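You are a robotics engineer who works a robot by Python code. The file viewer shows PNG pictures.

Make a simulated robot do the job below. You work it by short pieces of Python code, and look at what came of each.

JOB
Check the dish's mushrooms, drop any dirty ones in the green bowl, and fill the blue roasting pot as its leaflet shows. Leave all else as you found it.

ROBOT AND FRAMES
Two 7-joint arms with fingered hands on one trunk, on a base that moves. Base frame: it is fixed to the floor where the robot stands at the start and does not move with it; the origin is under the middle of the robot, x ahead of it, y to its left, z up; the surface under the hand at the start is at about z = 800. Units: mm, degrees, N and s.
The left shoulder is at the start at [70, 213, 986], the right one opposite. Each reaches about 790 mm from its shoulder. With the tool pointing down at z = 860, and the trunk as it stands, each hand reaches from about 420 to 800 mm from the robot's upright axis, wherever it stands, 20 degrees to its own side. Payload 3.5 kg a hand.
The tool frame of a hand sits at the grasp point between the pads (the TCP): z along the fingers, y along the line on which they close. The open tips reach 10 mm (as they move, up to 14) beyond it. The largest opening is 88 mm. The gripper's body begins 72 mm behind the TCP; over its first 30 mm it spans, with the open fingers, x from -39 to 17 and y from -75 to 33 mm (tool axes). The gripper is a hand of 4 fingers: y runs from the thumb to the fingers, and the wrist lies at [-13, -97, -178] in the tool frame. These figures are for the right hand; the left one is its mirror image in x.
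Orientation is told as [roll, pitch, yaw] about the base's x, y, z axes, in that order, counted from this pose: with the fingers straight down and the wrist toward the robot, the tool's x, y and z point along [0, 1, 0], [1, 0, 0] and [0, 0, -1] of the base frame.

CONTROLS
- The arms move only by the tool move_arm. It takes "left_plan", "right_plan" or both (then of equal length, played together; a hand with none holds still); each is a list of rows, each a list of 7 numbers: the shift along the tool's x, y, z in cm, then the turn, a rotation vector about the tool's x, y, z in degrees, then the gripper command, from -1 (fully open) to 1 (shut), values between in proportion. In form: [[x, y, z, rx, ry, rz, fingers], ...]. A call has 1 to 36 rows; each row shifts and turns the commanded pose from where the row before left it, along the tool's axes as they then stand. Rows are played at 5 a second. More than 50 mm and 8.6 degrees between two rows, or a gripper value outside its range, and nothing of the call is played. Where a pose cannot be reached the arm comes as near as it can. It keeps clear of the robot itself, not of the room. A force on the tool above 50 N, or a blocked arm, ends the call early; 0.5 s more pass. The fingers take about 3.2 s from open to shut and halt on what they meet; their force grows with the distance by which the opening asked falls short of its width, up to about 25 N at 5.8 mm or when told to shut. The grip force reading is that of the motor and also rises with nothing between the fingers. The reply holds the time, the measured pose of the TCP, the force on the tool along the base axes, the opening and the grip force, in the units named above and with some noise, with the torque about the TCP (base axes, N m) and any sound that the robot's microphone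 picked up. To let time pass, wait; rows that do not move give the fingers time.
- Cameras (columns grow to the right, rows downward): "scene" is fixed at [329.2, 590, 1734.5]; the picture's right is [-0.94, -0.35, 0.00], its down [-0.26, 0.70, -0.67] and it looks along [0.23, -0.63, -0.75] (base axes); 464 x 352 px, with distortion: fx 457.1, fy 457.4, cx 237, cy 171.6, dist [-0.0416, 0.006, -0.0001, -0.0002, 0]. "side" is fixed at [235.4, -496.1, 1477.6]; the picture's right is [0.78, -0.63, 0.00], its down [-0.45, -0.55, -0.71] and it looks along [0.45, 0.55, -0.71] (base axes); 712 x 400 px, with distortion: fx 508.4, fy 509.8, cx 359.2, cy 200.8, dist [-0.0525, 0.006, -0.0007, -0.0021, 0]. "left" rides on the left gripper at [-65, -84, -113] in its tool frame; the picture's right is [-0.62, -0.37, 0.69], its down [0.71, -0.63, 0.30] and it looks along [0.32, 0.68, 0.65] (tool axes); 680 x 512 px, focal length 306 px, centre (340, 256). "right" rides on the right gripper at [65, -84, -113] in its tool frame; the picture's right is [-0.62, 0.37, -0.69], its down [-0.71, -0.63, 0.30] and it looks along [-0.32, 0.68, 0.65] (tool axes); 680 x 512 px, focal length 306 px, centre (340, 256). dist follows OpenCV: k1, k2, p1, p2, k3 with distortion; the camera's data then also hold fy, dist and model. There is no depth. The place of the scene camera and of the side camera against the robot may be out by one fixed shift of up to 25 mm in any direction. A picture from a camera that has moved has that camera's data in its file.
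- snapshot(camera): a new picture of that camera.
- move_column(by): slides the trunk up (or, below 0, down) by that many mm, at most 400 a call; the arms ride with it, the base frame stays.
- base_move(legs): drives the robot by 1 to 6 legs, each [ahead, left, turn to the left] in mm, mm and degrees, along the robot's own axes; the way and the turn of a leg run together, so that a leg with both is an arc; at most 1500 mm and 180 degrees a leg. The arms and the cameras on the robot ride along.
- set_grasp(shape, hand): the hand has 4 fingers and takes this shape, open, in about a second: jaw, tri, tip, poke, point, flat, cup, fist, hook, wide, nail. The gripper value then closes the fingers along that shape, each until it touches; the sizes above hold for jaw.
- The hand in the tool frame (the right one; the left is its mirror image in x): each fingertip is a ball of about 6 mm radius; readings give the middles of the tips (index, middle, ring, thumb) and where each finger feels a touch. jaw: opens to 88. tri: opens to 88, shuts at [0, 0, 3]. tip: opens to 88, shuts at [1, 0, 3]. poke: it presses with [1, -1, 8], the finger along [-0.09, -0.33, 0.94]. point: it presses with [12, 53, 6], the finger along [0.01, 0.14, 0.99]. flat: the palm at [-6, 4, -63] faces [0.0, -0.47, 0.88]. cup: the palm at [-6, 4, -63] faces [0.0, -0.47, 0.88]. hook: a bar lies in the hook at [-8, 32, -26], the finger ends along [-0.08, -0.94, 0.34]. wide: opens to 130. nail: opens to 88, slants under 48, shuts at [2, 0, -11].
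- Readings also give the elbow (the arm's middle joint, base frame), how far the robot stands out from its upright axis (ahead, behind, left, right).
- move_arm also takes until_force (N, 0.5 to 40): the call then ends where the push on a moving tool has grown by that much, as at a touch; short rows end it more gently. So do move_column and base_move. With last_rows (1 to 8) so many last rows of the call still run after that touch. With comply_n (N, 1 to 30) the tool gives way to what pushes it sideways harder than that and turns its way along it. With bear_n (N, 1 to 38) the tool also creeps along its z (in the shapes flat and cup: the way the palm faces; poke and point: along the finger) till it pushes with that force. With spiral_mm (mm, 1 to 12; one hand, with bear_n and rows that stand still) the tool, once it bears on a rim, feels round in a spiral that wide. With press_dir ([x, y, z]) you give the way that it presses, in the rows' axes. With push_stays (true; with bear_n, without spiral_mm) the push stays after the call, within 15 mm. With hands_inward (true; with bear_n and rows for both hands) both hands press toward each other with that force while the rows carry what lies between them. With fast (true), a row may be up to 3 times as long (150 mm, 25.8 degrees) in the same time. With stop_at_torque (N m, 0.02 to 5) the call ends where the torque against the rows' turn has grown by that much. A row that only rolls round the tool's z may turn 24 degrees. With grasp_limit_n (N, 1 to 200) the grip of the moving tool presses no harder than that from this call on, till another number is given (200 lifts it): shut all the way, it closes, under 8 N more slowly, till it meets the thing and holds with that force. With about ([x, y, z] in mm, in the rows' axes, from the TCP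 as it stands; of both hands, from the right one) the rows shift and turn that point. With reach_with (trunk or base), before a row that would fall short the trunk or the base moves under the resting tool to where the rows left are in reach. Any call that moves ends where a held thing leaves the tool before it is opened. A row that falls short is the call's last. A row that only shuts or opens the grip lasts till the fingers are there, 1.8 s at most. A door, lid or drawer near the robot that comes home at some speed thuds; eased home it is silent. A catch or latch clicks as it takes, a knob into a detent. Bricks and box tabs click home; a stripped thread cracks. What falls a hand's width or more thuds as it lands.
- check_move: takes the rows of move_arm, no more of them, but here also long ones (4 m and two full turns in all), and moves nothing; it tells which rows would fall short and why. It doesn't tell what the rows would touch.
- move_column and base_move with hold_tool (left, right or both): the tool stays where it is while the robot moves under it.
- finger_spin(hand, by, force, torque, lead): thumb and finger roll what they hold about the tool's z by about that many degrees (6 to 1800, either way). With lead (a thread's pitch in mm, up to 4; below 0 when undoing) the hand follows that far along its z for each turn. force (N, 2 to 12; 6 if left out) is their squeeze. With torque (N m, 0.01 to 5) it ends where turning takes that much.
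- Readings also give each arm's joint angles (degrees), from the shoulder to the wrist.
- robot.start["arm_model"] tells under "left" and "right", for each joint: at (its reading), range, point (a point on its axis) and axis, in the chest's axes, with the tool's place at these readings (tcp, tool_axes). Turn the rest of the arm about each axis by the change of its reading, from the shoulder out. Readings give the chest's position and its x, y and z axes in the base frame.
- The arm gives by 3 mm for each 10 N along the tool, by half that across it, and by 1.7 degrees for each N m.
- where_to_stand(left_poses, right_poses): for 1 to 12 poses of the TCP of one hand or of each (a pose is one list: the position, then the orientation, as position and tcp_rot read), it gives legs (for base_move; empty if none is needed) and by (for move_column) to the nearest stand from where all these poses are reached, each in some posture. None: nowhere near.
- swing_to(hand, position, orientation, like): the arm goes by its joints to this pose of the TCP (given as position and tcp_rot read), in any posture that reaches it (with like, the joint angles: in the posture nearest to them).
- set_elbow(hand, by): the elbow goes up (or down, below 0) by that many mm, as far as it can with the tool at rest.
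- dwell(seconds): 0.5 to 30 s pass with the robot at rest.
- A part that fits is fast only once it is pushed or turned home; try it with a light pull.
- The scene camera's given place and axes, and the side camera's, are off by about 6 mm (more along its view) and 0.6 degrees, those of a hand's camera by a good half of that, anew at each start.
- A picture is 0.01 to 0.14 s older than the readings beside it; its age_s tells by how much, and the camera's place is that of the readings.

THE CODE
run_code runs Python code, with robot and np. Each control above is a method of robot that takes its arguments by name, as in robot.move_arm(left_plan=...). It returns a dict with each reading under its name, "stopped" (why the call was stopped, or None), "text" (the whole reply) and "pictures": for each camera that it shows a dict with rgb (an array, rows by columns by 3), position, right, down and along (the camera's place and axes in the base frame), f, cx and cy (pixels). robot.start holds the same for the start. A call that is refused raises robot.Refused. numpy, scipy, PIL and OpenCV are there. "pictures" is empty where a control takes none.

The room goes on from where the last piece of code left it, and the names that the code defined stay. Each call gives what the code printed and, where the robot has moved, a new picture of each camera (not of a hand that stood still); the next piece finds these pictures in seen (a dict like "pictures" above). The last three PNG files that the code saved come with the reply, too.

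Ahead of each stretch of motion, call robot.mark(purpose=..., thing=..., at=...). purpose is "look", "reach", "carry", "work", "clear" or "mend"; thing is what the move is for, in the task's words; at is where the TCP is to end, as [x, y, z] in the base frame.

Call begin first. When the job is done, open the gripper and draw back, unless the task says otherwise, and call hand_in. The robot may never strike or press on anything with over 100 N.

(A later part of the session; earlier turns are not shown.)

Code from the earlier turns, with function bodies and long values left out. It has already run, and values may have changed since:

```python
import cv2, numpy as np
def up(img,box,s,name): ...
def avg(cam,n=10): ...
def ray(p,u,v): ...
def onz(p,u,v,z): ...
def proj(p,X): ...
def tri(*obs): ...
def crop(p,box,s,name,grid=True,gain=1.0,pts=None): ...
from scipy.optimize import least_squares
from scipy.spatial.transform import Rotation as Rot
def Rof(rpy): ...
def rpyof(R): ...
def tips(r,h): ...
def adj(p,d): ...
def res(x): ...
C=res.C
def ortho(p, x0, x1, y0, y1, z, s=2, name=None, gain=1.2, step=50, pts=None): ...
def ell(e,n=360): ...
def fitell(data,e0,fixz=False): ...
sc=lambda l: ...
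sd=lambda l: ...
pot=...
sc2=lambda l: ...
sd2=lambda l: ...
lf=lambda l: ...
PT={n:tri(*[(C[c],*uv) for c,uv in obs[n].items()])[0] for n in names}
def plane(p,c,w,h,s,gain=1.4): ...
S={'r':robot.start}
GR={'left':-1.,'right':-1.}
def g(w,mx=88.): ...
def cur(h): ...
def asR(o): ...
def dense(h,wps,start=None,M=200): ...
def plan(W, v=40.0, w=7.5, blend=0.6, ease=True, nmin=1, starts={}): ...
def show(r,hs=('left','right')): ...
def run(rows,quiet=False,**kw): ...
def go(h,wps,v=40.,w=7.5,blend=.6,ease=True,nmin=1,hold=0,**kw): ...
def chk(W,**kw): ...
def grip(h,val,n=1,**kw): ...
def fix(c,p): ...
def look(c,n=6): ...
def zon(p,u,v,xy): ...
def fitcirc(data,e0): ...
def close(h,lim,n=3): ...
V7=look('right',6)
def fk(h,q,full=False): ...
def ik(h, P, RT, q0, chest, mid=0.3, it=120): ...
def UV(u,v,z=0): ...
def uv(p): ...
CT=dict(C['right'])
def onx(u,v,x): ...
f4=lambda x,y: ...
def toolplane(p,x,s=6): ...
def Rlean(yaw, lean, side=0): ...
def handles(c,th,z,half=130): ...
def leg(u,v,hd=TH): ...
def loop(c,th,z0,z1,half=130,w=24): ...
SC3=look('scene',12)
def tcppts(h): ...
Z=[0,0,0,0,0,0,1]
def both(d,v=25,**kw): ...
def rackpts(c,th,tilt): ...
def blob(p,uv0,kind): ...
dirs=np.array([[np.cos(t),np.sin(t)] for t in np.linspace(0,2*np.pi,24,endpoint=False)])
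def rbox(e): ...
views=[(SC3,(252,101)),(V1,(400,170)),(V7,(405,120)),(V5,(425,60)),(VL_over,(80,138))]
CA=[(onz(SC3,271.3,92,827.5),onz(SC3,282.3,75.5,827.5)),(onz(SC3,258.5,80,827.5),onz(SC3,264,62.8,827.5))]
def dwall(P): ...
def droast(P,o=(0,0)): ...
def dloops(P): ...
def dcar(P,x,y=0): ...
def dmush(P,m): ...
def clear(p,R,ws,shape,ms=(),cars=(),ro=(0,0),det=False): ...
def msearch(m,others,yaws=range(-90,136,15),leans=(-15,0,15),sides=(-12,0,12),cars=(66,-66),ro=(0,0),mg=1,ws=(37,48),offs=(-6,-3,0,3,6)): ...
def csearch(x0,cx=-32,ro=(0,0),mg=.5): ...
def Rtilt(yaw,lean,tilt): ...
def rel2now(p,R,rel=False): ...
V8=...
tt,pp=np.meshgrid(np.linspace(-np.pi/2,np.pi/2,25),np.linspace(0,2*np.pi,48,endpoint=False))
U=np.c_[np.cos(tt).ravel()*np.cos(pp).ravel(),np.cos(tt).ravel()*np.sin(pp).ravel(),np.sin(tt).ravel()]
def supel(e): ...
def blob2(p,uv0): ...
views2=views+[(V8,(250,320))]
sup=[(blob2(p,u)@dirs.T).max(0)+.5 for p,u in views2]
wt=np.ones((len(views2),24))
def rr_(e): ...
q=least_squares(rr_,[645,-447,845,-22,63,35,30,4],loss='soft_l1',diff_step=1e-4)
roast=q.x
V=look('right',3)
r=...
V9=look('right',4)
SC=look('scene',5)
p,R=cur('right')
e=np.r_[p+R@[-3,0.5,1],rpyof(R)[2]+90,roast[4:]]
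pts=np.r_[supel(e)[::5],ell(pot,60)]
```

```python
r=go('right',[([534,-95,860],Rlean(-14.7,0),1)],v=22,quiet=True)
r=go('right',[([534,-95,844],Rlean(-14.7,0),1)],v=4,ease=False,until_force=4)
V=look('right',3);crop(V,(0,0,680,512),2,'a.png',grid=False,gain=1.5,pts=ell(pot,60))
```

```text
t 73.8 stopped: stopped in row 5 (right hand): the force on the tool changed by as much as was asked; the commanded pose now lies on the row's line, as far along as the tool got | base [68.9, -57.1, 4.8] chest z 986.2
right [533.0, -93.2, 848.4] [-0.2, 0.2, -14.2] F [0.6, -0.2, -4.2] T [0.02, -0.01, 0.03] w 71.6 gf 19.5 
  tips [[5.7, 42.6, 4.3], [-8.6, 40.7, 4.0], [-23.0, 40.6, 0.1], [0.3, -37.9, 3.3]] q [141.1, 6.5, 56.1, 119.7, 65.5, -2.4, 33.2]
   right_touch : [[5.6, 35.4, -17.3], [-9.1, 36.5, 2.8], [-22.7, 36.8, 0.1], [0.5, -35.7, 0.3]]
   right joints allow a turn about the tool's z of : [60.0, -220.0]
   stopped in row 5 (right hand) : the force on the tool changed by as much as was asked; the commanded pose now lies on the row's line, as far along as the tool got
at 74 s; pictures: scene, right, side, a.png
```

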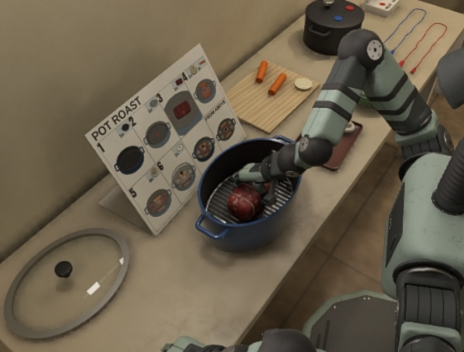

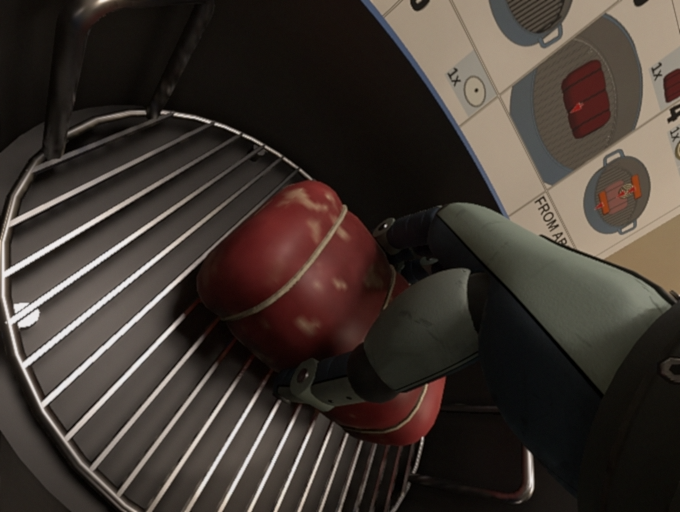

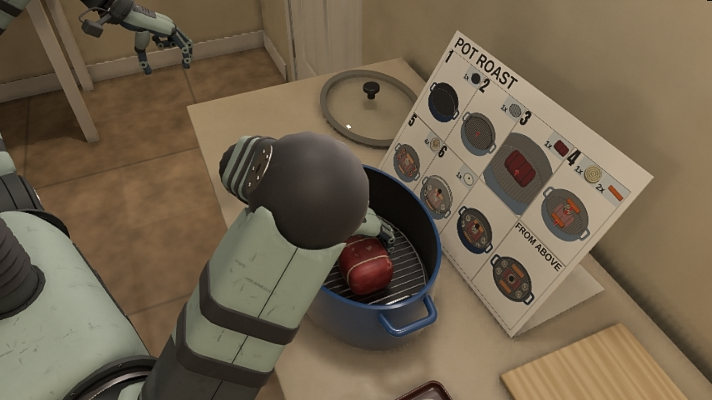

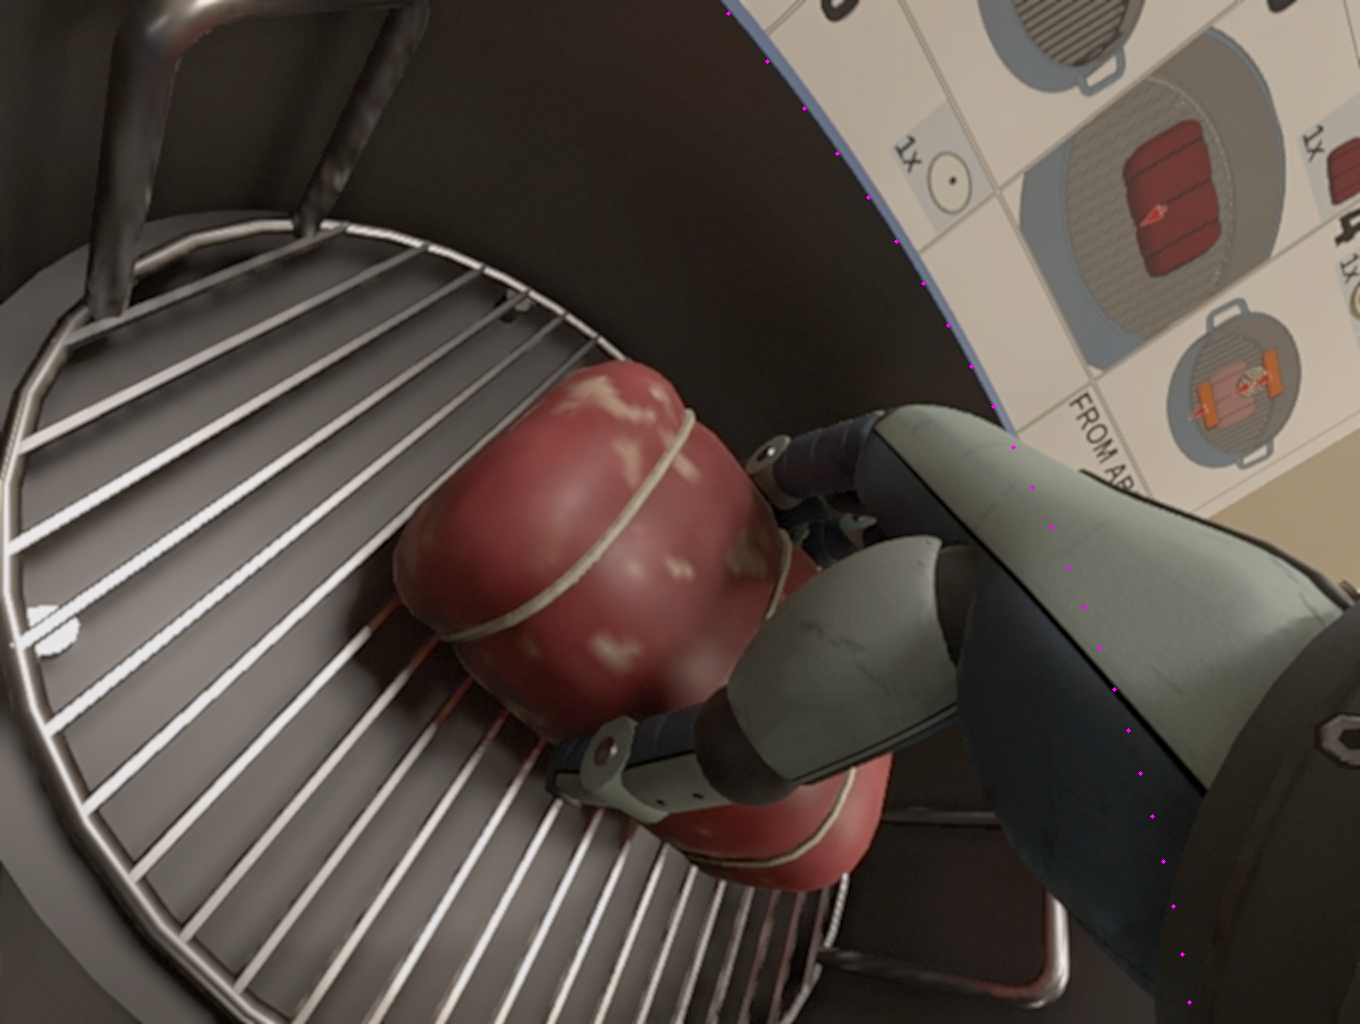

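```python
PC=np.array([533.8,-97.6,0]);PY=-14.7;RP=Rot.from_euler('z',PY,degrees=True).as_matrix()
def POT(p): return PC+RP@np.array(p,float)
def inpot(p): return (RP.T@(np.array(p,float)-PC)).round(1)
p,R=cur('right');RO=inpot(p+R@[-2,0.3,0]);print('roast in pot',RO)
def droast(P,o=(0,0)):
    q=np.abs(P-[o[0],o[1],848.5])-(np.array([35.8,63,30])-12);return np.linalg.norm(np.maximum(q,0),axis=1)+np.minimum(q.max(1),0)-12
def csearch(x0,cx=-33,ro=(0,0),mg=.5,shape='tri',y0=0):
    best=[]
    for tilt in range(20,51,2):
        for lean in range(-25,26,5):
            R=Rtilt(0,lean,tilt)
            for x in range(x0-6,x0+7,1):
                t=np.radians(tilt);end=np.array([x,y0-49-12.5*np.sin(t),818.5+12.5*np.cos(t)])
                p=end-R@np.array([cx-49,0,2])
                c_=clear(p,R,(22,29),shape,ro=ro)
                if c_>mg: best.append((tilt,abs(x-x0),lean,x,p.round().tolist(),round(c_,1)))
    return sorted(best,key=lambda b:b[:2])[:5]
for x0 in(66,-66): print(x0,csearch(x0,ro=RO[:2]))
robot.mark(purpose='clear',thing='roast',at=[533,-95,945])
r=grip('right',-1,quiet=True)
c1=(CA[0][0]+CA[0][1])/2+[0,1,0];Rc1=Rlean(-5,0);g1=c1+33*Rc1[:,0]
robot.mark(purpose='reach',thing='carrot',at=[*map(float,g1[:2]),828])
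W={'right':[([533,-95,925],Rlean(-14,0),-1),([540,-190,955],Rlean(-12,0)),([590,-450,945],Rlean(-6,0)),([g1[0],g1[1],895],Rc1)]}
if 'every row' in chk(W):
    r=run(plan(W,v=40),quiet=True)
    r=robot.set_grasp(shape='tri',hand='right');S['r']=r;show(r,['right'])
V10=look('right',4);SC=look('scene',8);SD=look('side',6)
crop(V10,(100,120,560,512),3,'a.png',gain=1.3,pts=np.array(CA).reshape(-1,3))
e=np.r_[POT([RO[0],RO[1],850]),PY+90,roast[4:]];pts=np.r_[supel(e)[::5],ell(pot,60)]
crop(SD,(270,145,460,360),5,'b.png',gain=1.4,grid=False,pts=pts)
```

```text
roast in pot [ -1.6   2.1 848.4]
66 [(36, 0, -15, 66, [65.0, 9.0, 878.0], 0.6), (36, 1, -15, 67, [66.0, 9.0, 878.0], 1.2), (36, 2, -10, 64, [64.0, 9.0, 878.0], 0.9), (36, 4, -20, 70, [69.0, 9.0, 878.0], 0.8), (36, 5, -20, 71, [70.0, 9.0, 878.0], 0.6)]
-66 [(38, 2, 10, -68, [-68.0, 7.0, 880.0], 0.7), (38, 3, 10, -69, [-69.0, 7.0, 880.0], 0.7), (38, 6, 15, -72, [-71.0, 7.0, 880.0], 0.9), (40, 0, 10, -66, [-66.0, 5.0, 882.0], 0.5), (40, 1, 10, -67, [-67.0, 5.0, 882.0], 1.2)]
16 rows: every row is in reach
right fingertips at the last pose, as now bent (base frame): [[661.0, -544.0, 894.0], [661.0, -558.0, 892.0], [660.0, -572.0, 896.0], [562.0, -542.0, 895.0]]
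t 80.6 stopped: None | base [68.9, -57.1, 4.8] chest z 987.1
right [612.1, -543.7, 895.7] [0.1, 0.0, -5.1] F [-0.6, -0.1, -0.7] T [0.01, -0.04, 0.02] w 79.7 gf 0.0 
  tips [[7.4, 48.4, 1.9], [-7.7, 50.3, 4.0], [-21.3, -6.2, -40.6], [-0.6, -49.6, 0.8]] q [158.3, 68.5, 27.9, 80.6, 60.7, -10.2, -72.1]
at 81 s; pictures: scene, right, side, a.png, b.png
```

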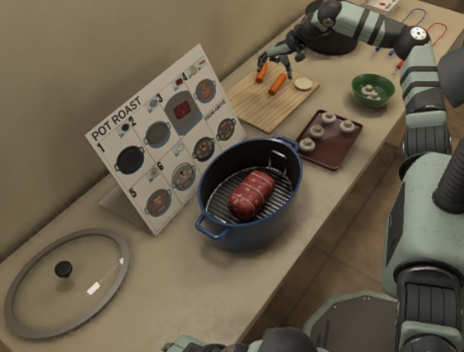

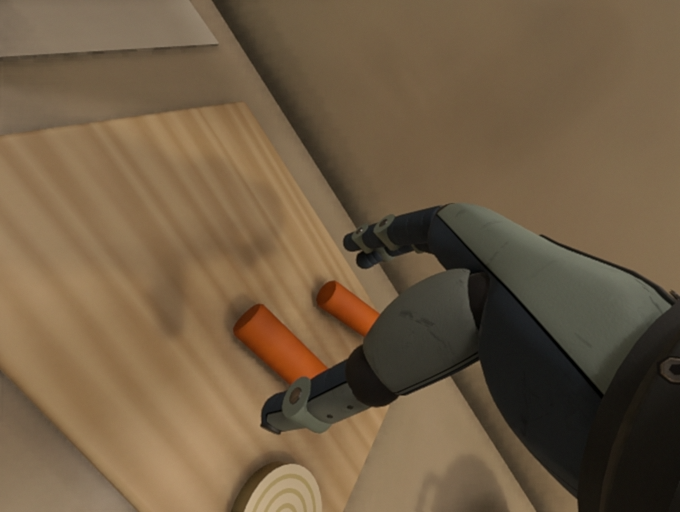

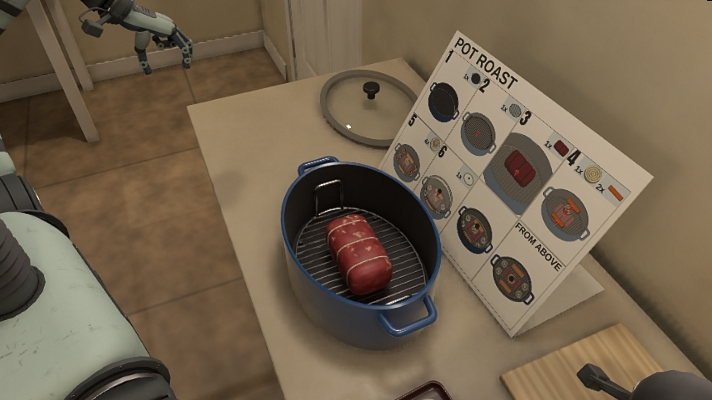

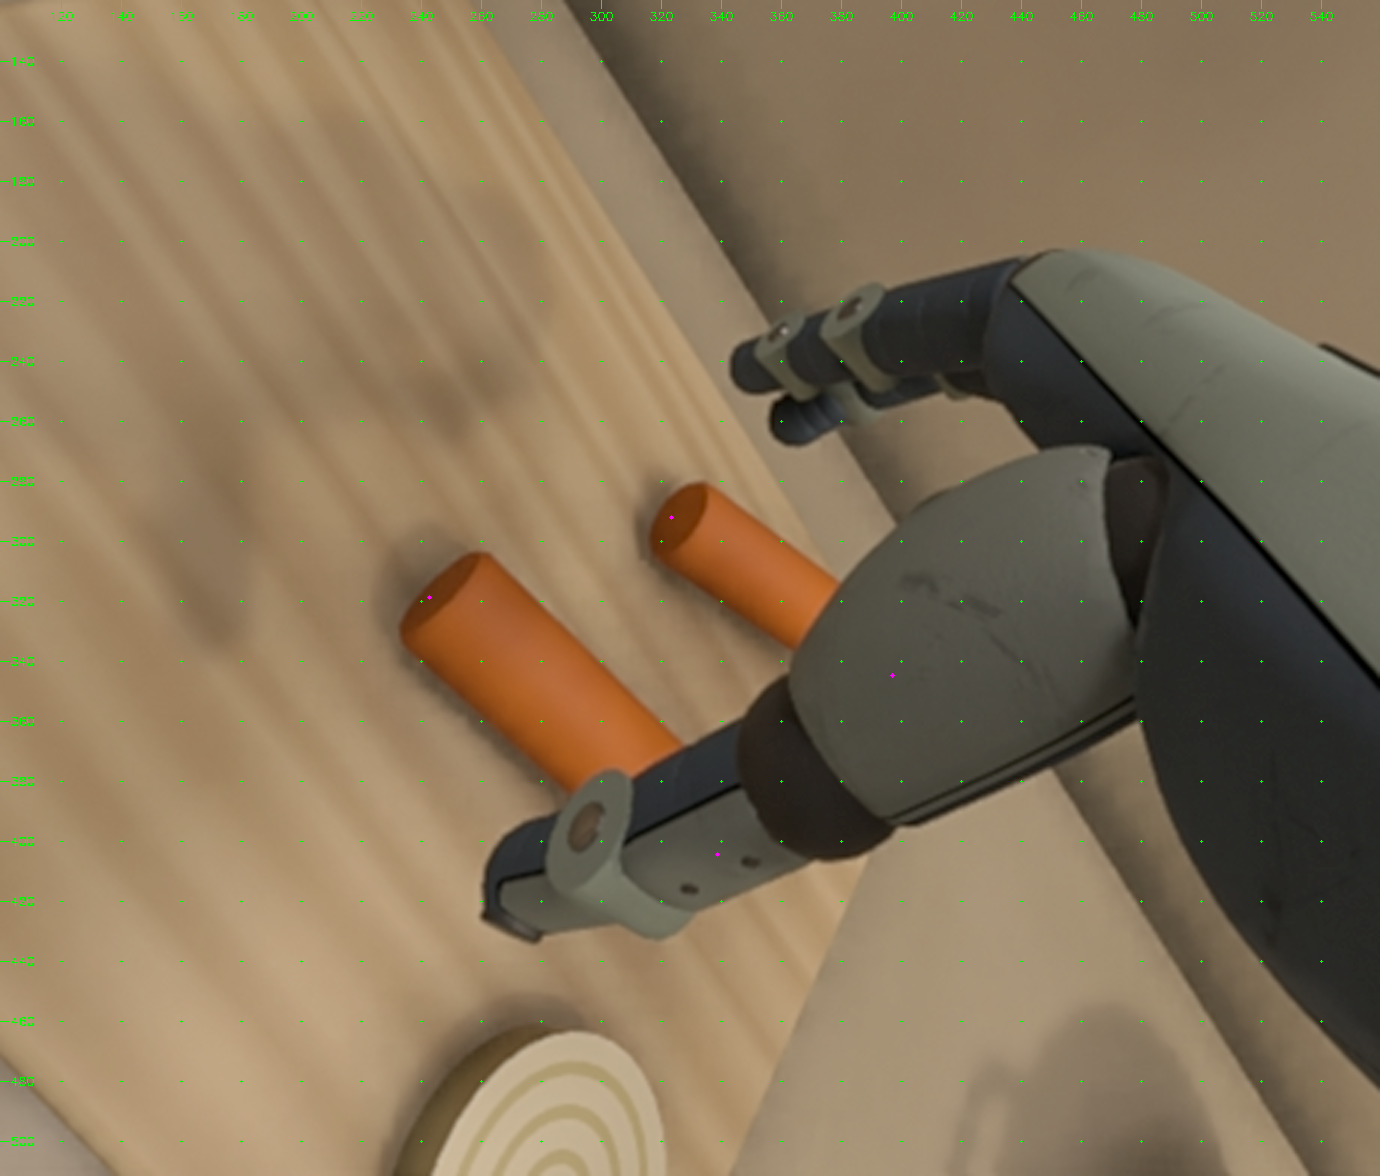

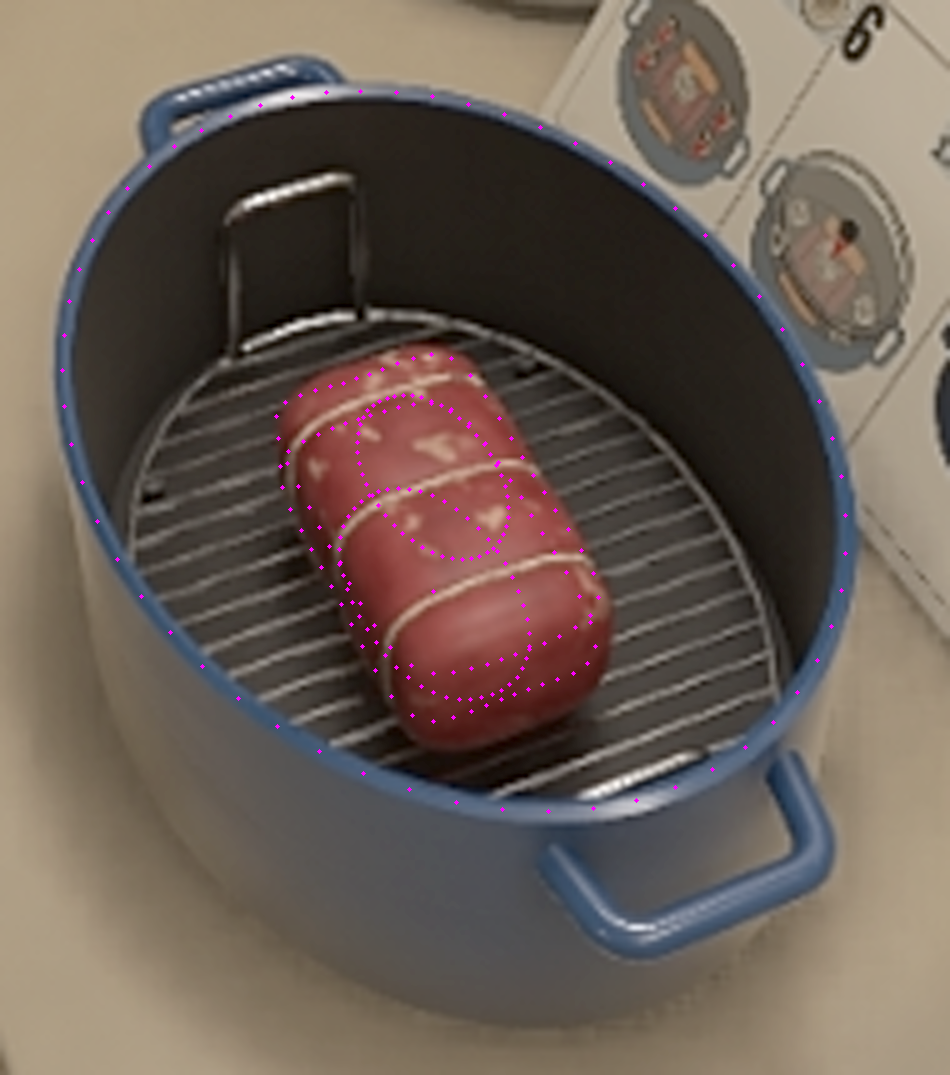

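```python
print(tri((V10,247,318.5),(SC3,271.3,92)),tri((V10,325.6,292.6),(SC3,258.5,80)))
E1=onz(V10,247,318.5,826);E2=onz(V10,325.6,292.6,826);F1=onz(V10,308,376,826);F2=onz(V10,372,325,826)
for a,b in((E1,F1),(E2,F2)): d=a-b;print(a.round(1),np.degrees(np.arctan2(-d[0],d[1])).round(1))
print('dia',np.linalg.norm(onz(V10,262,304,826)-onz(V10,233,332,826)))
Rc1=Rlean(-5,0);g1=E1-17*Rc1[:,0]
GR['right']=g(44)
r=go('right',[([g1[0],g1[1],865],Rc1),([g1[0],g1[1],827],Rc1)],v=10)
V=look('right',3);crop(V,(200,200,480,460),4,'a.png',grid=False,gain=1.3)
```

```text
(array([ 614.4, -532.9,  825.8]), [0.9, 0.9]) (array([ 671.4, -577.3,  826.5]), [0.6, 0.6])
[ 615.3 -533.1  826. ] -6.2
[ 672.5 -578.1  826. ] 8.2
dia 27.053983935105958
t 84.9 stopped: None | base [68.9, -57.1, 4.8] chest z 987.1
right [613.2, -551.4, 826.4] [0.1, 0.0, -5.1] F [0.3, 0.1, 0.2] T [-0.02, -0.01, 0.01] w 43.4 gf 0.2 
  tips [[7.0, 28.2, 3.1], [-8.2, 28.4, 2.7], [-20.9, -6.0, -46.8], [1.0, -27.8, 1.4]] q [152.9, 73.7, 25.2, 83.4, 52.3, -5.5, -72.8]
   right joints allow a turn about the tool's z of : [110.0, -80.0]
at 85 s; pictures: scene, right, side, a.png
```

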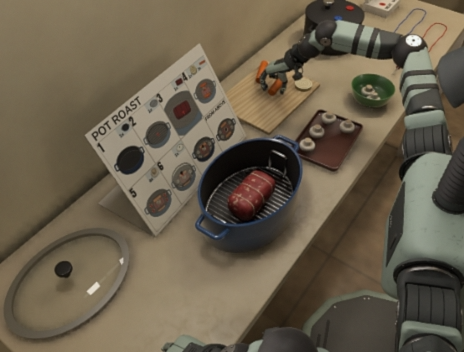

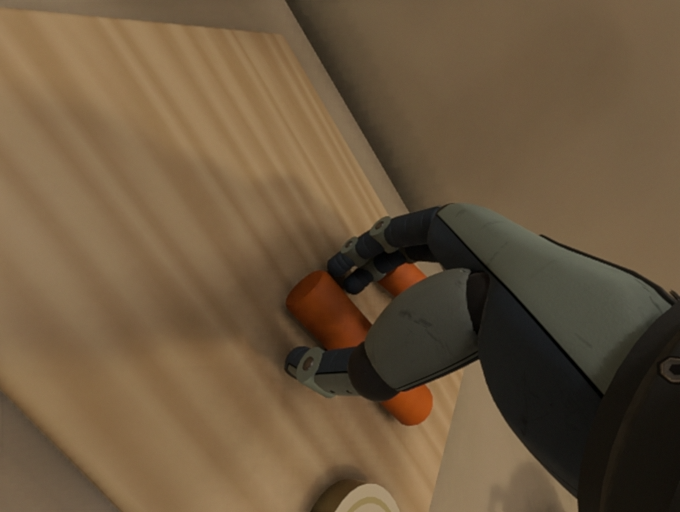

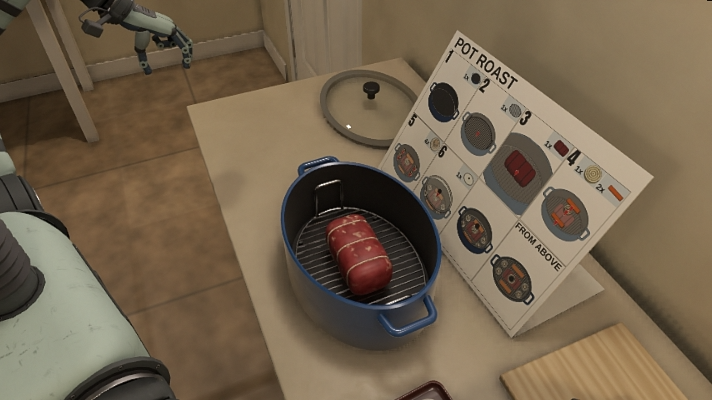

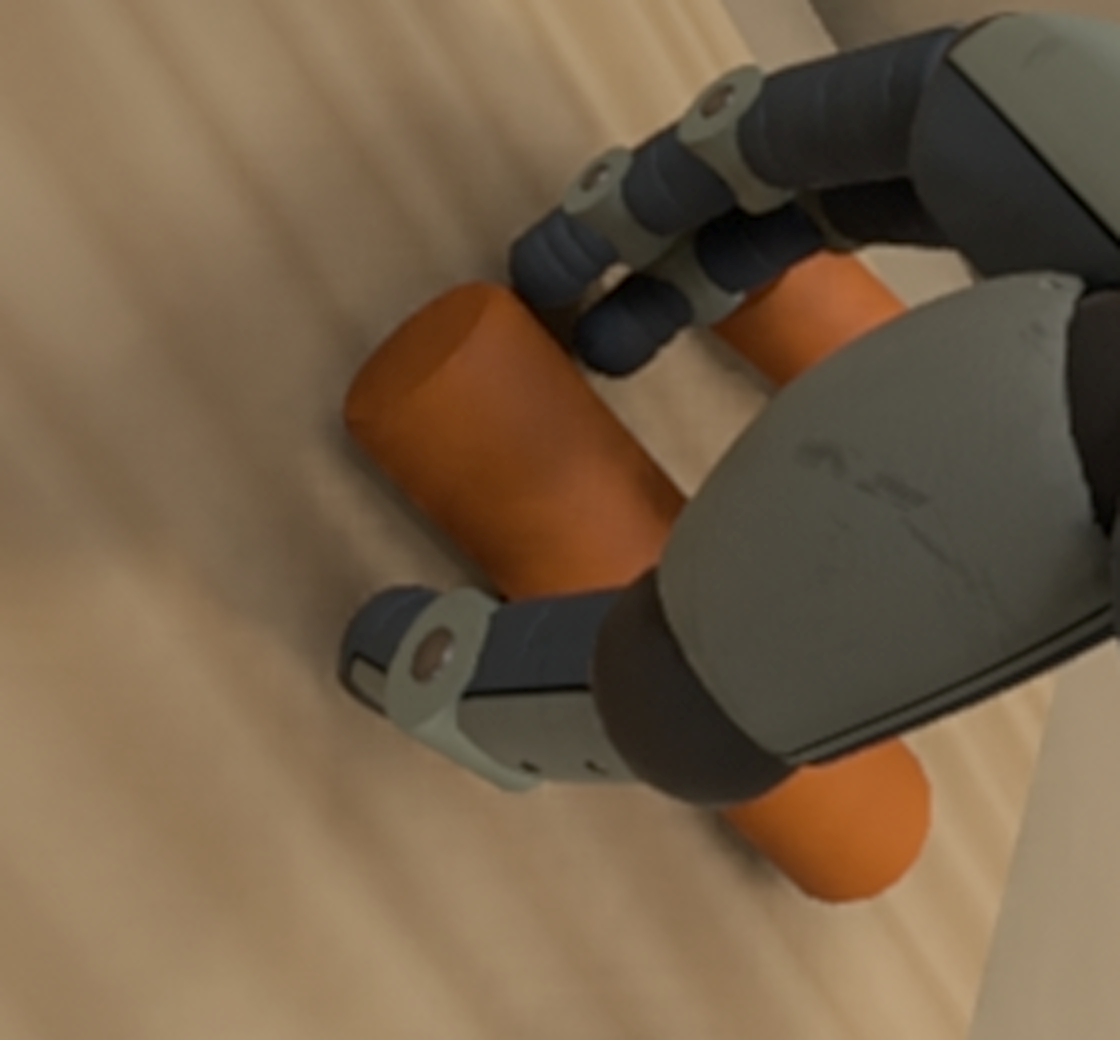

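```python
r=run({'right_plan':[[0,0,-0.1,0,0,0,g(38)],Z,Z,Z]},grasp_limit_n=16)
Rf=RP@Rtilt(0,-15,36);pf=POT([66,9,878])
if r['right_grasp_force']>9 and 17<r['right_width']<28:
    robot.mark(purpose='carry',thing='carrot',at=[float(v) for v in pf])
    r=go('right',[([610,-545,862],Rc1,1)],v=18)
V=look('right',3);crop(V,(200,200,480,460),4,'a.png',grid=False,gain=1.3)
W={'right':[([600,-470,940],RP@Rtilt(6,-3,5),1),(POT([62,-170,975]),RP@Rtilt(2,-9,16)),(POT([64,0,965]),RP@Rtilt(0,-14,31)),(pf+[0,0,45],Rf),(pf+[0,0,14],Rf)]};chk(W)
```

```text
t 87.4 stopped: None | base [68.9, -57.1, 4.8] chest z 987.1
right [613.0, -551.2, 829.6] [0.1, 0.0, -5.1] F [0.7, 1.2, -0.3] T [0.0, 0.0, 0.01] w 16.6 gf 15.6 
  tips [[6.5, 15.1, 3.8], [-8.1, 16.0, 2.8], [-20.9, -5.3, -51.8], [-1.0, -16.3, 2.0]] q [153.1, 73.7, 25.3, 83.4, 52.5, -5.5, -72.8]
   left_mean force : [-0.06, 0.01, 0.05]
   right_mean force : [-0.29, 0.06, 0.37]
   right_touch : [[6.0, 12.0, 3.8], [-8.2, 12.2, 3.4], None, [-0.4, -11.9, 3.5]]
   right joints allow a turn about the tool's z of : [110.0, -80.0]
17 rows: every row is in reach
right fingertips at the last pose, as now bent (base frame): [[616.0, -104.0, 893.0], [614.0, -117.0, 885.0], [570.0, -145.0, 916.0], [586.0, -99.0, 884.0]]
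at 87 s; pictures: scene, right, side, a.png
```

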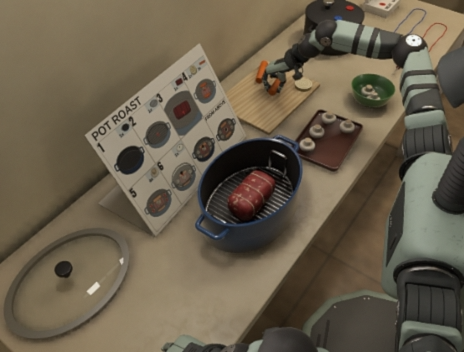

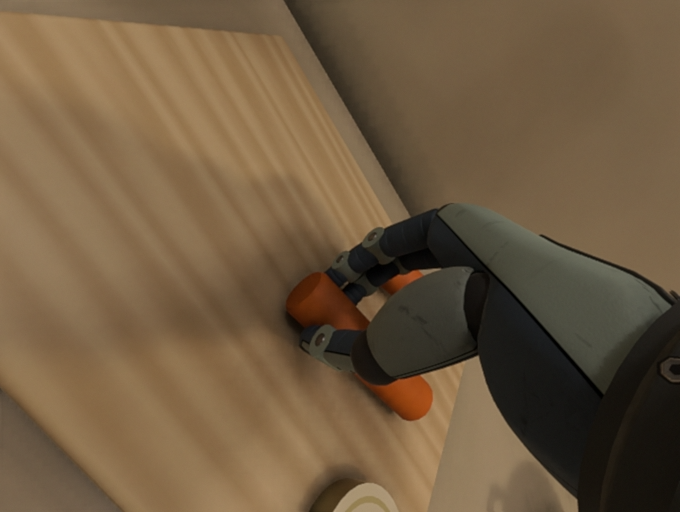

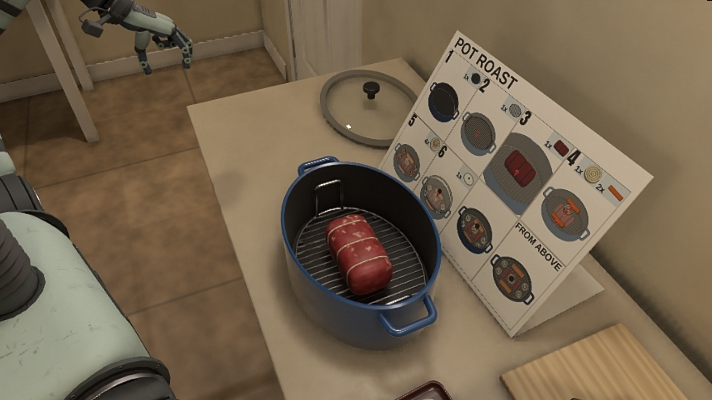

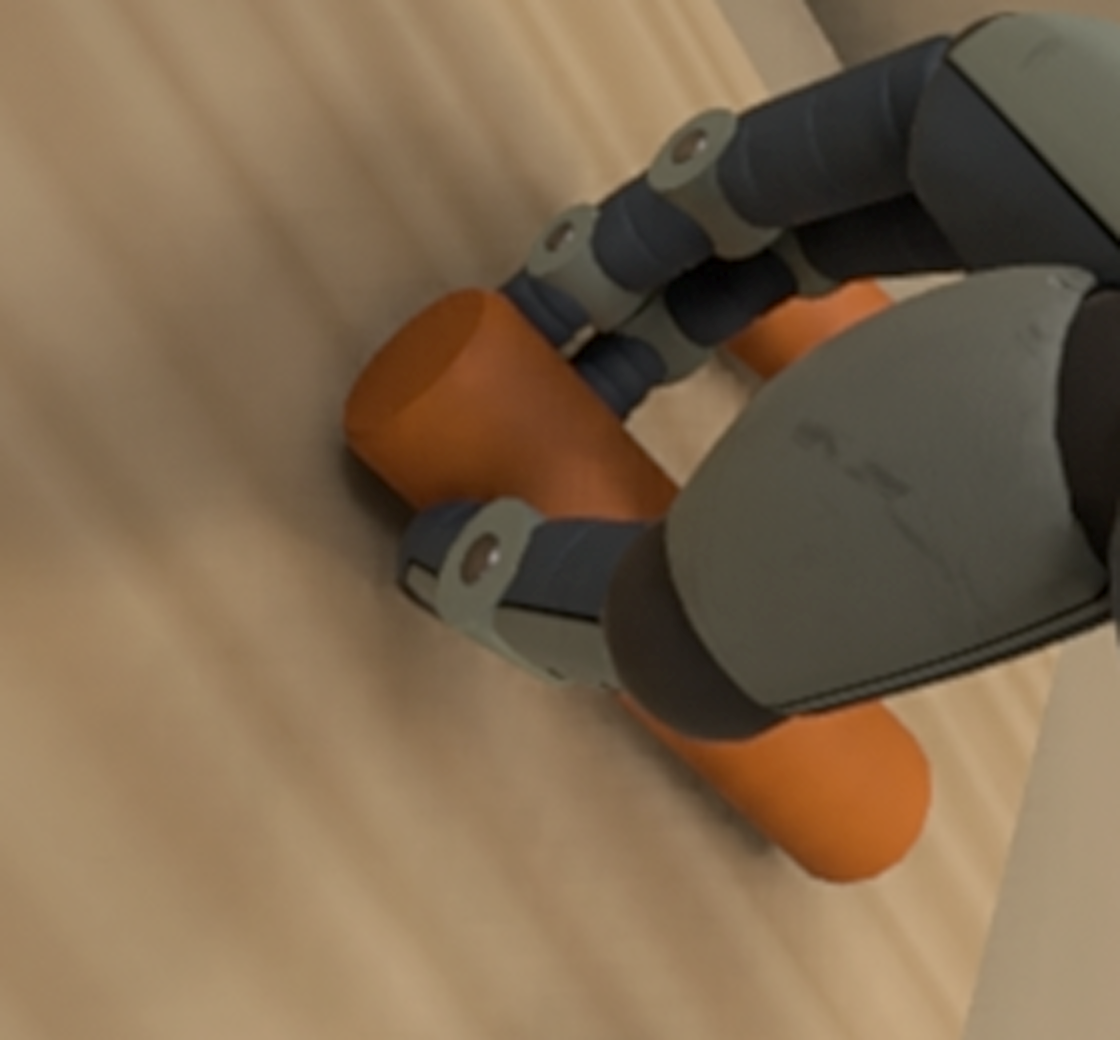

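```python
robot.mark(purpose='carry',thing='carrot',at=[float(v) for v in pf])
r=go('right',[([610,-545,862],Rc1,1)],v=18)
V=look('right',3);crop(V,(200,200,480,460),4,'a.png',grid=False,gain=1.3)
```

```text
t 88.7 stopped: None | base [68.9, -57.1, 4.8] chest z 987.1
right [610.0, -544.7, 861.0] [0.1, 0.0, -5.1] F [0.3, -0.3, -0.9] T [0.01, -0.01, 0.0] w 16.3 gf 15.9 
  tips [[8.1, 14.0, 3.7], [-7.8, 15.1, 2.7], [-21.3, -4.5, -55.2], [-0.7, -16.2, 3.9]] q [157.0, 71.7, 25.9, 83.6, 57.0, -7.0, -71.8]
   right_touch : [[7.2, 11.6, 3.1], [-7.9, 11.4, 3.4], None, [-0.4, -12.8, 2.4]]
   right joints allow a turn about the tool's z of : [110.0, -80.0]
at 89 s; pictures: scene, right, side, a.png
```

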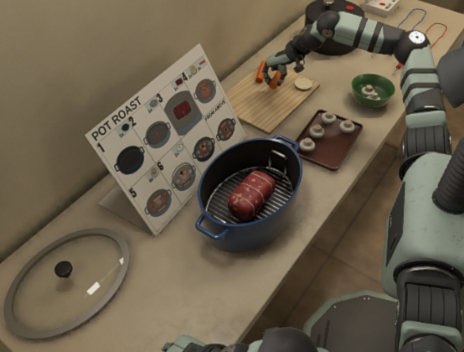

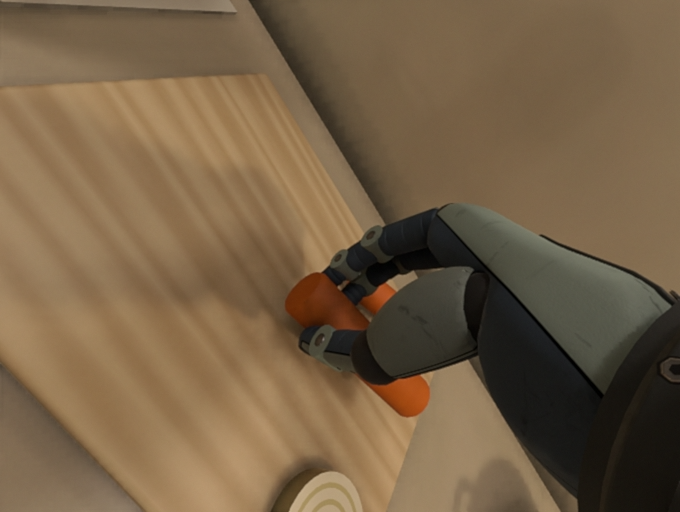

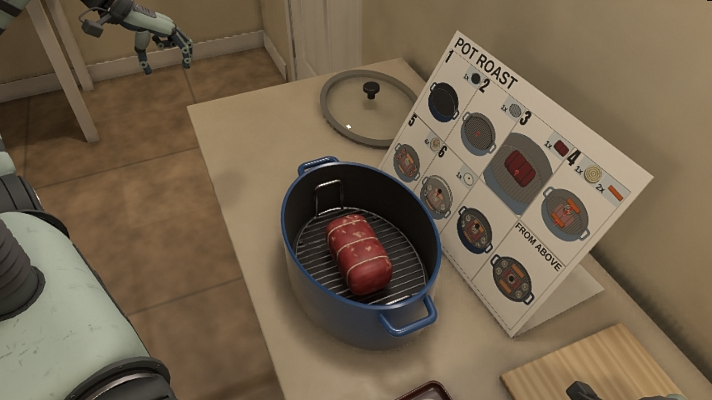

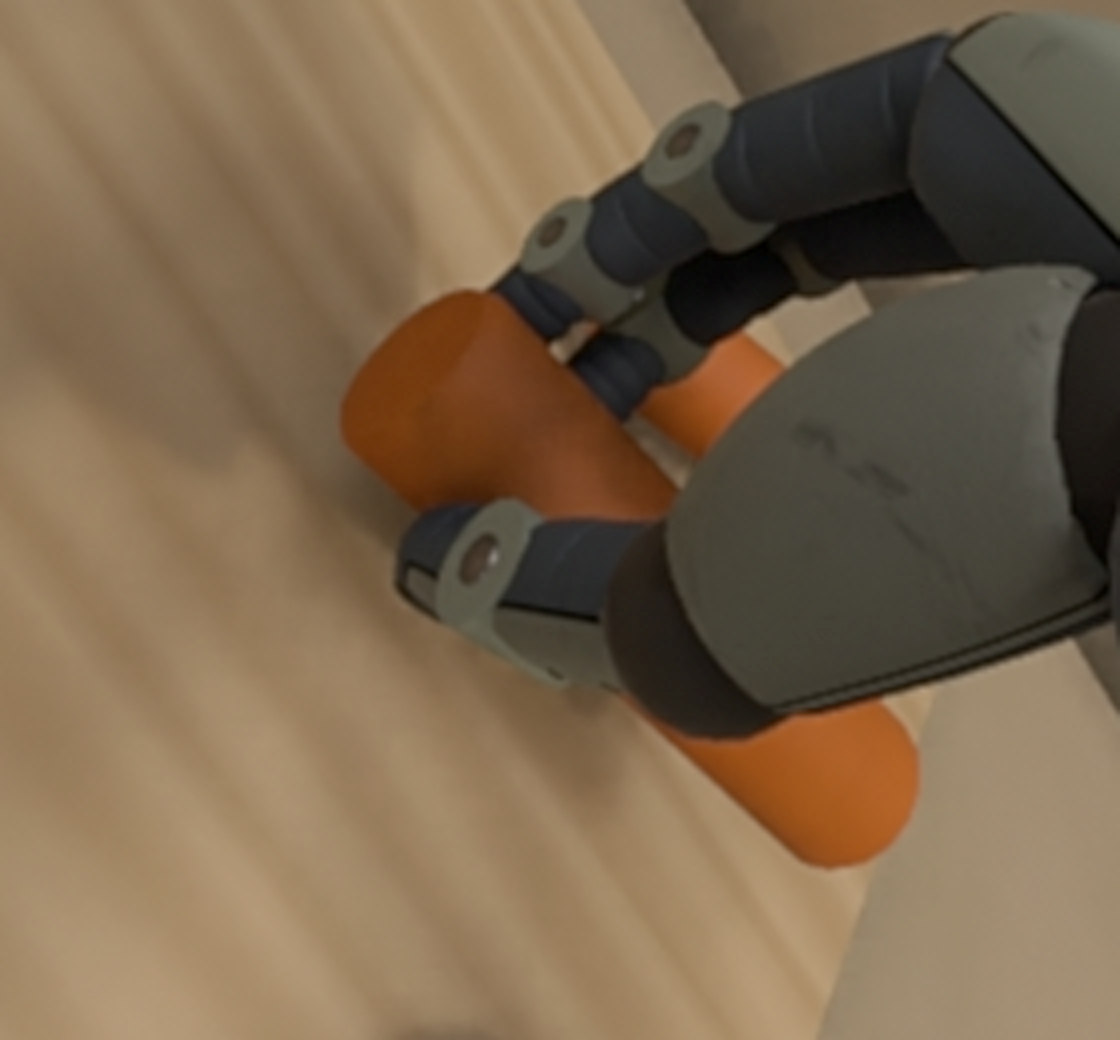

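```python
def ony(u,v,y):
    o,r_=ray(CT,u,v);return (o+r_*(y-o[1])/r_[1]).round(1)
print(ony(304,289.5,0),ony(408.5,397,0),onx(408.5,397,-82))
Rf=RP@Rtilt(0,-15,33)
W={'right':[([600,-470,945],RP@Rtilt(6,-3,5),1),(POT([62,-180,992]),RP@Rtilt(2,-9,16)),(POT([64,-5,990]),RP@Rtilt(0,-14,29)),(pf+[0,0,60],Rf),(pf+[0,0,22],Rf)]}
r=run(plan(W,v=34))
V=look('right',3);SD=look('side',4);SC=look('scene',4)
p,R=cur('right');print(inpot(p));pts=np.r_[p+np.array([[18,0,2.5],[-82,0,7]])@R.T,ell(pot,60)]
crop(V,(100,50,560,500),2,'a.png',grid=False,gain=1.5,pts=pts);crop(SC,(190,130,310,240),7,'b.png',grid=False,gain=1.4,pts=pts)
```

```text
[15.8  0.   3.1] [-77.   0.   3.] [-82.   3.   7.]
t 93.6 stopped: None | base [68.9, -57.1, 4.8] chest z 986.6
right [599.1, -105.9, 896.0] [33.5, -12.7, -22.6] F [0.0, 0.5, 0.1] T [0.05, 0.04, 0.03] w 16.3 gf 16.0 
  tips [[7.5, 15.6, 4.3], [-7.8, 15.1, 2.7], [-21.3, -4.5, -55.2], [-0.6, -16.4, 3.0]] q [137.8, 26.2, 54.3, 128.4, 58.3, 32.8, 42.3]
   right_touch : [[7.4, 11.4, 4.1], [-7.9, 10.9, 3.2], None, [0.5, -11.7, 2.7]]
   right joints allow a turn about the tool's z of : [200.0, -230.0]
[ 65.3   8.5 896. ]
at 94 s; pictures: scene, right, side, a.png, b.png
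```

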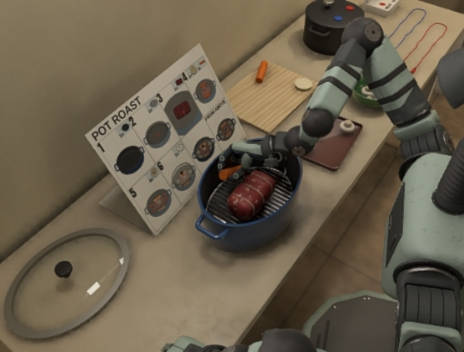

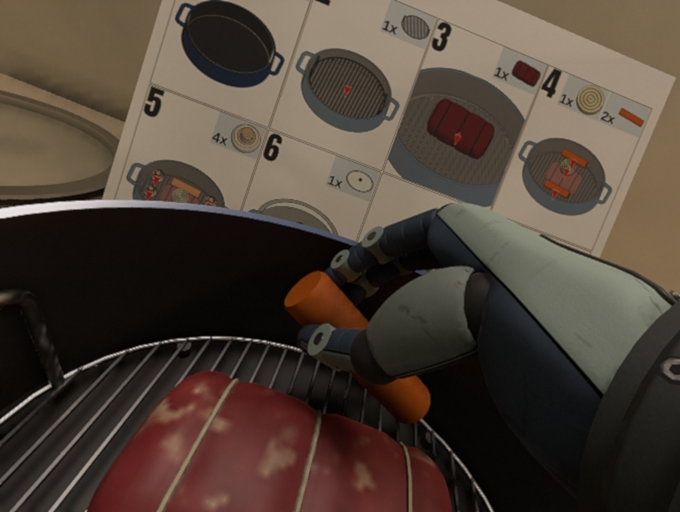

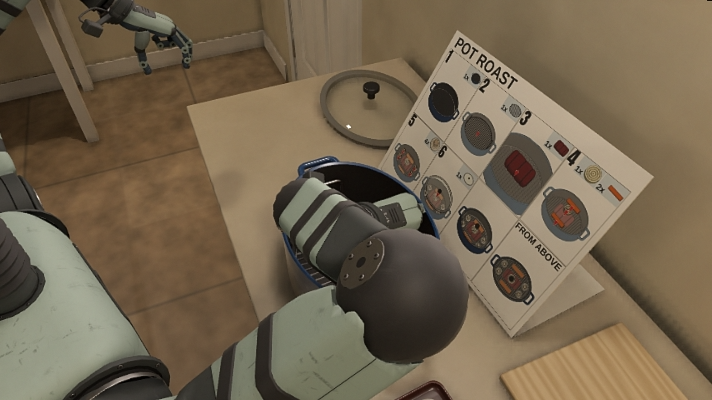

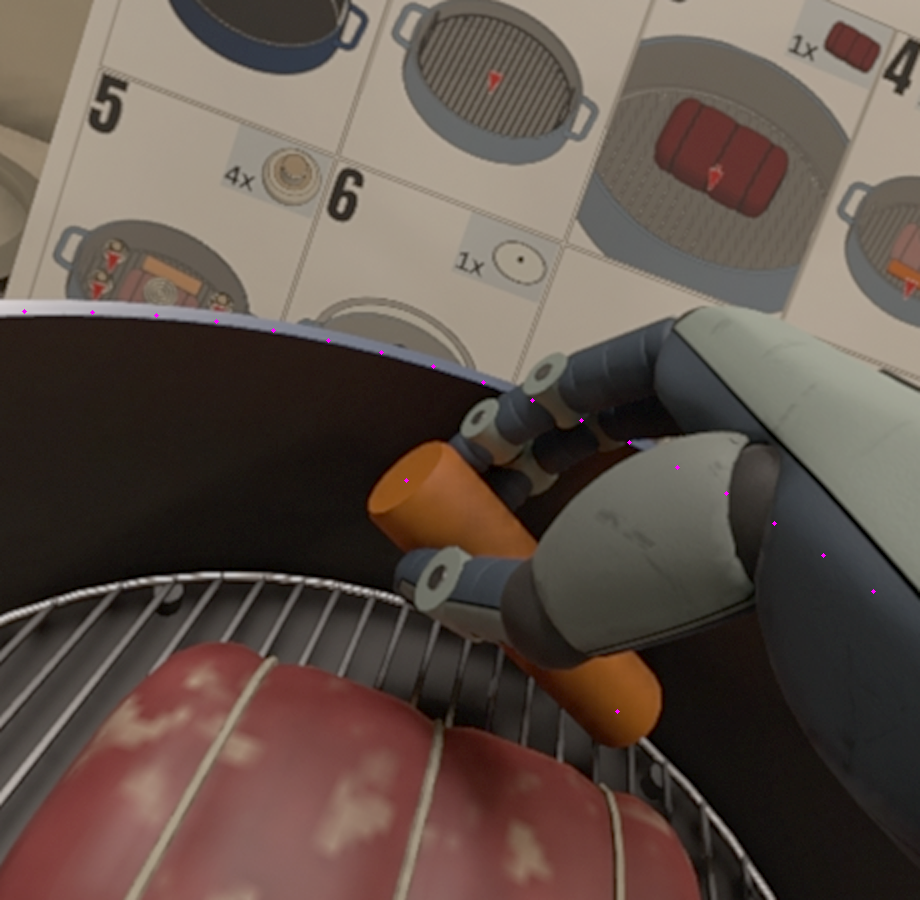

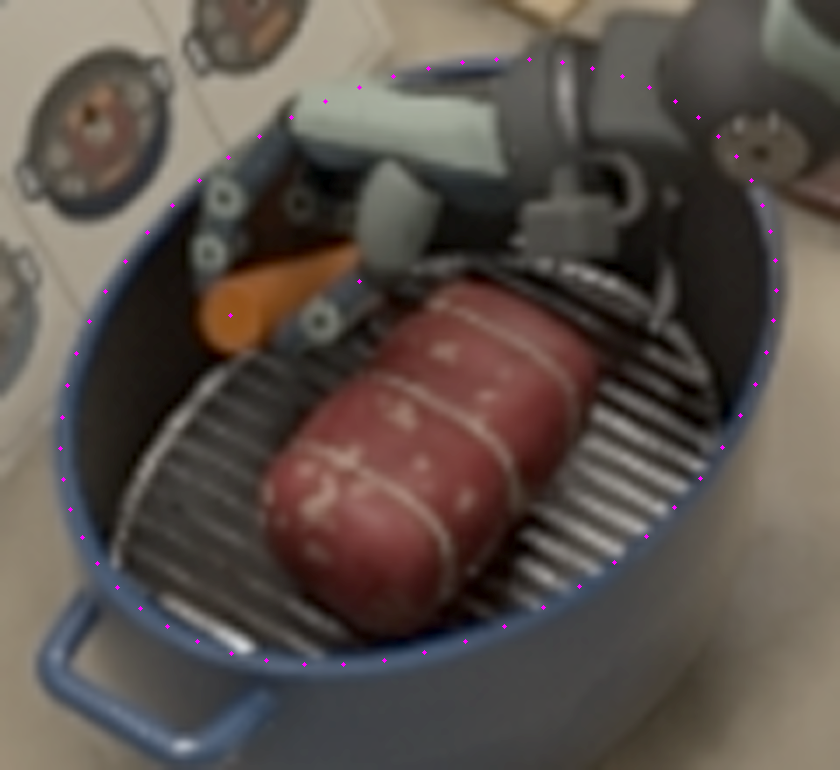

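```python
print(clear(np.array([64.5,9,877.]),RP.T@R,(18,30),'tri',ro=(0,0),det=True))
r=go('right',[(POT([64.5,9,877]),Rf,1)],v=5,ease=False,until_force=1.8)
print(inpot(cur('right')[0]))
if cur('right')[0][2]<883:
    robot.mark(purpose='clear',thing='carrot',at=[float(v) for v in POT([64,0,945])])
    r=grip('right',g(29))
V=look('right',3);SC=look('scene',4)
crop(V,(100,50,560,500),2,'a.png',grid=False,gain=1.5);crop(SC,(190,130,310,240),7,'b.png',grid=False,gain=1.4)
```

```text
{'wall': 2.9, 'roast': -2.3, 'loops': 62.1, 'rack': 44.8}
t 94.9 stopped: None | base [68.9, -57.1, 4.8] chest z 986.6
right [599.2, -106.5, 877.5] [33.9, -12.4, -23.1] F [-0.5, 0.3, -0.8] T [0.01, 0.02, -0.03] w 16.3 gf 16.1 
  tips [[7.5, 15.6, 4.3], [-7.8, 15.1, 2.7], [-21.3, -4.5, -55.2], [-0.6, -16.4, 3.0]] q [135.3, 25.2, 52.8, 128.7, 57.7, 36.1, 43.9]
   right_touch : [[7.3, 11.0, 4.3], [-8.4, 11.1, 3.0], None, [-0.3, -12.0, 2.5]]
   right joints allow a turn about the tool's z of : [200.0, -10.0]
[ 65.5   8.  877.5]
t 96.3 stopped: None | base [68.9, -57.1, 4.8] chest z 986.6
right [598.7, -106.4, 877.7] [33.9, -12.5, -23.1] F [-2.6, 0.0, 0.5] T [-0.01, -0.01, -0.03] w 26.5 gf 0.0 
  tips [[7.9, 21.2, 3.6], [-8.3, 19.4, 2.8], [-20.7, -6.1, -48.8], [0.2, -20.6, 2.8]] q [135.3, 25.1, 52.8, 128.7, 57.8, 36.1, 44.1]
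   left_mean force : [-0.25, -0.04, -0.27]
   right_mean force : [-0.42, 0.06, -0.49]
   right_touch : [None, [-7.5, 48.3, -26.0], None, None]
   right joints allow a turn about the tool's z of : [200.0, -10.0]
at 96 s; pictures: scene, right, side, a.png, b.png
```

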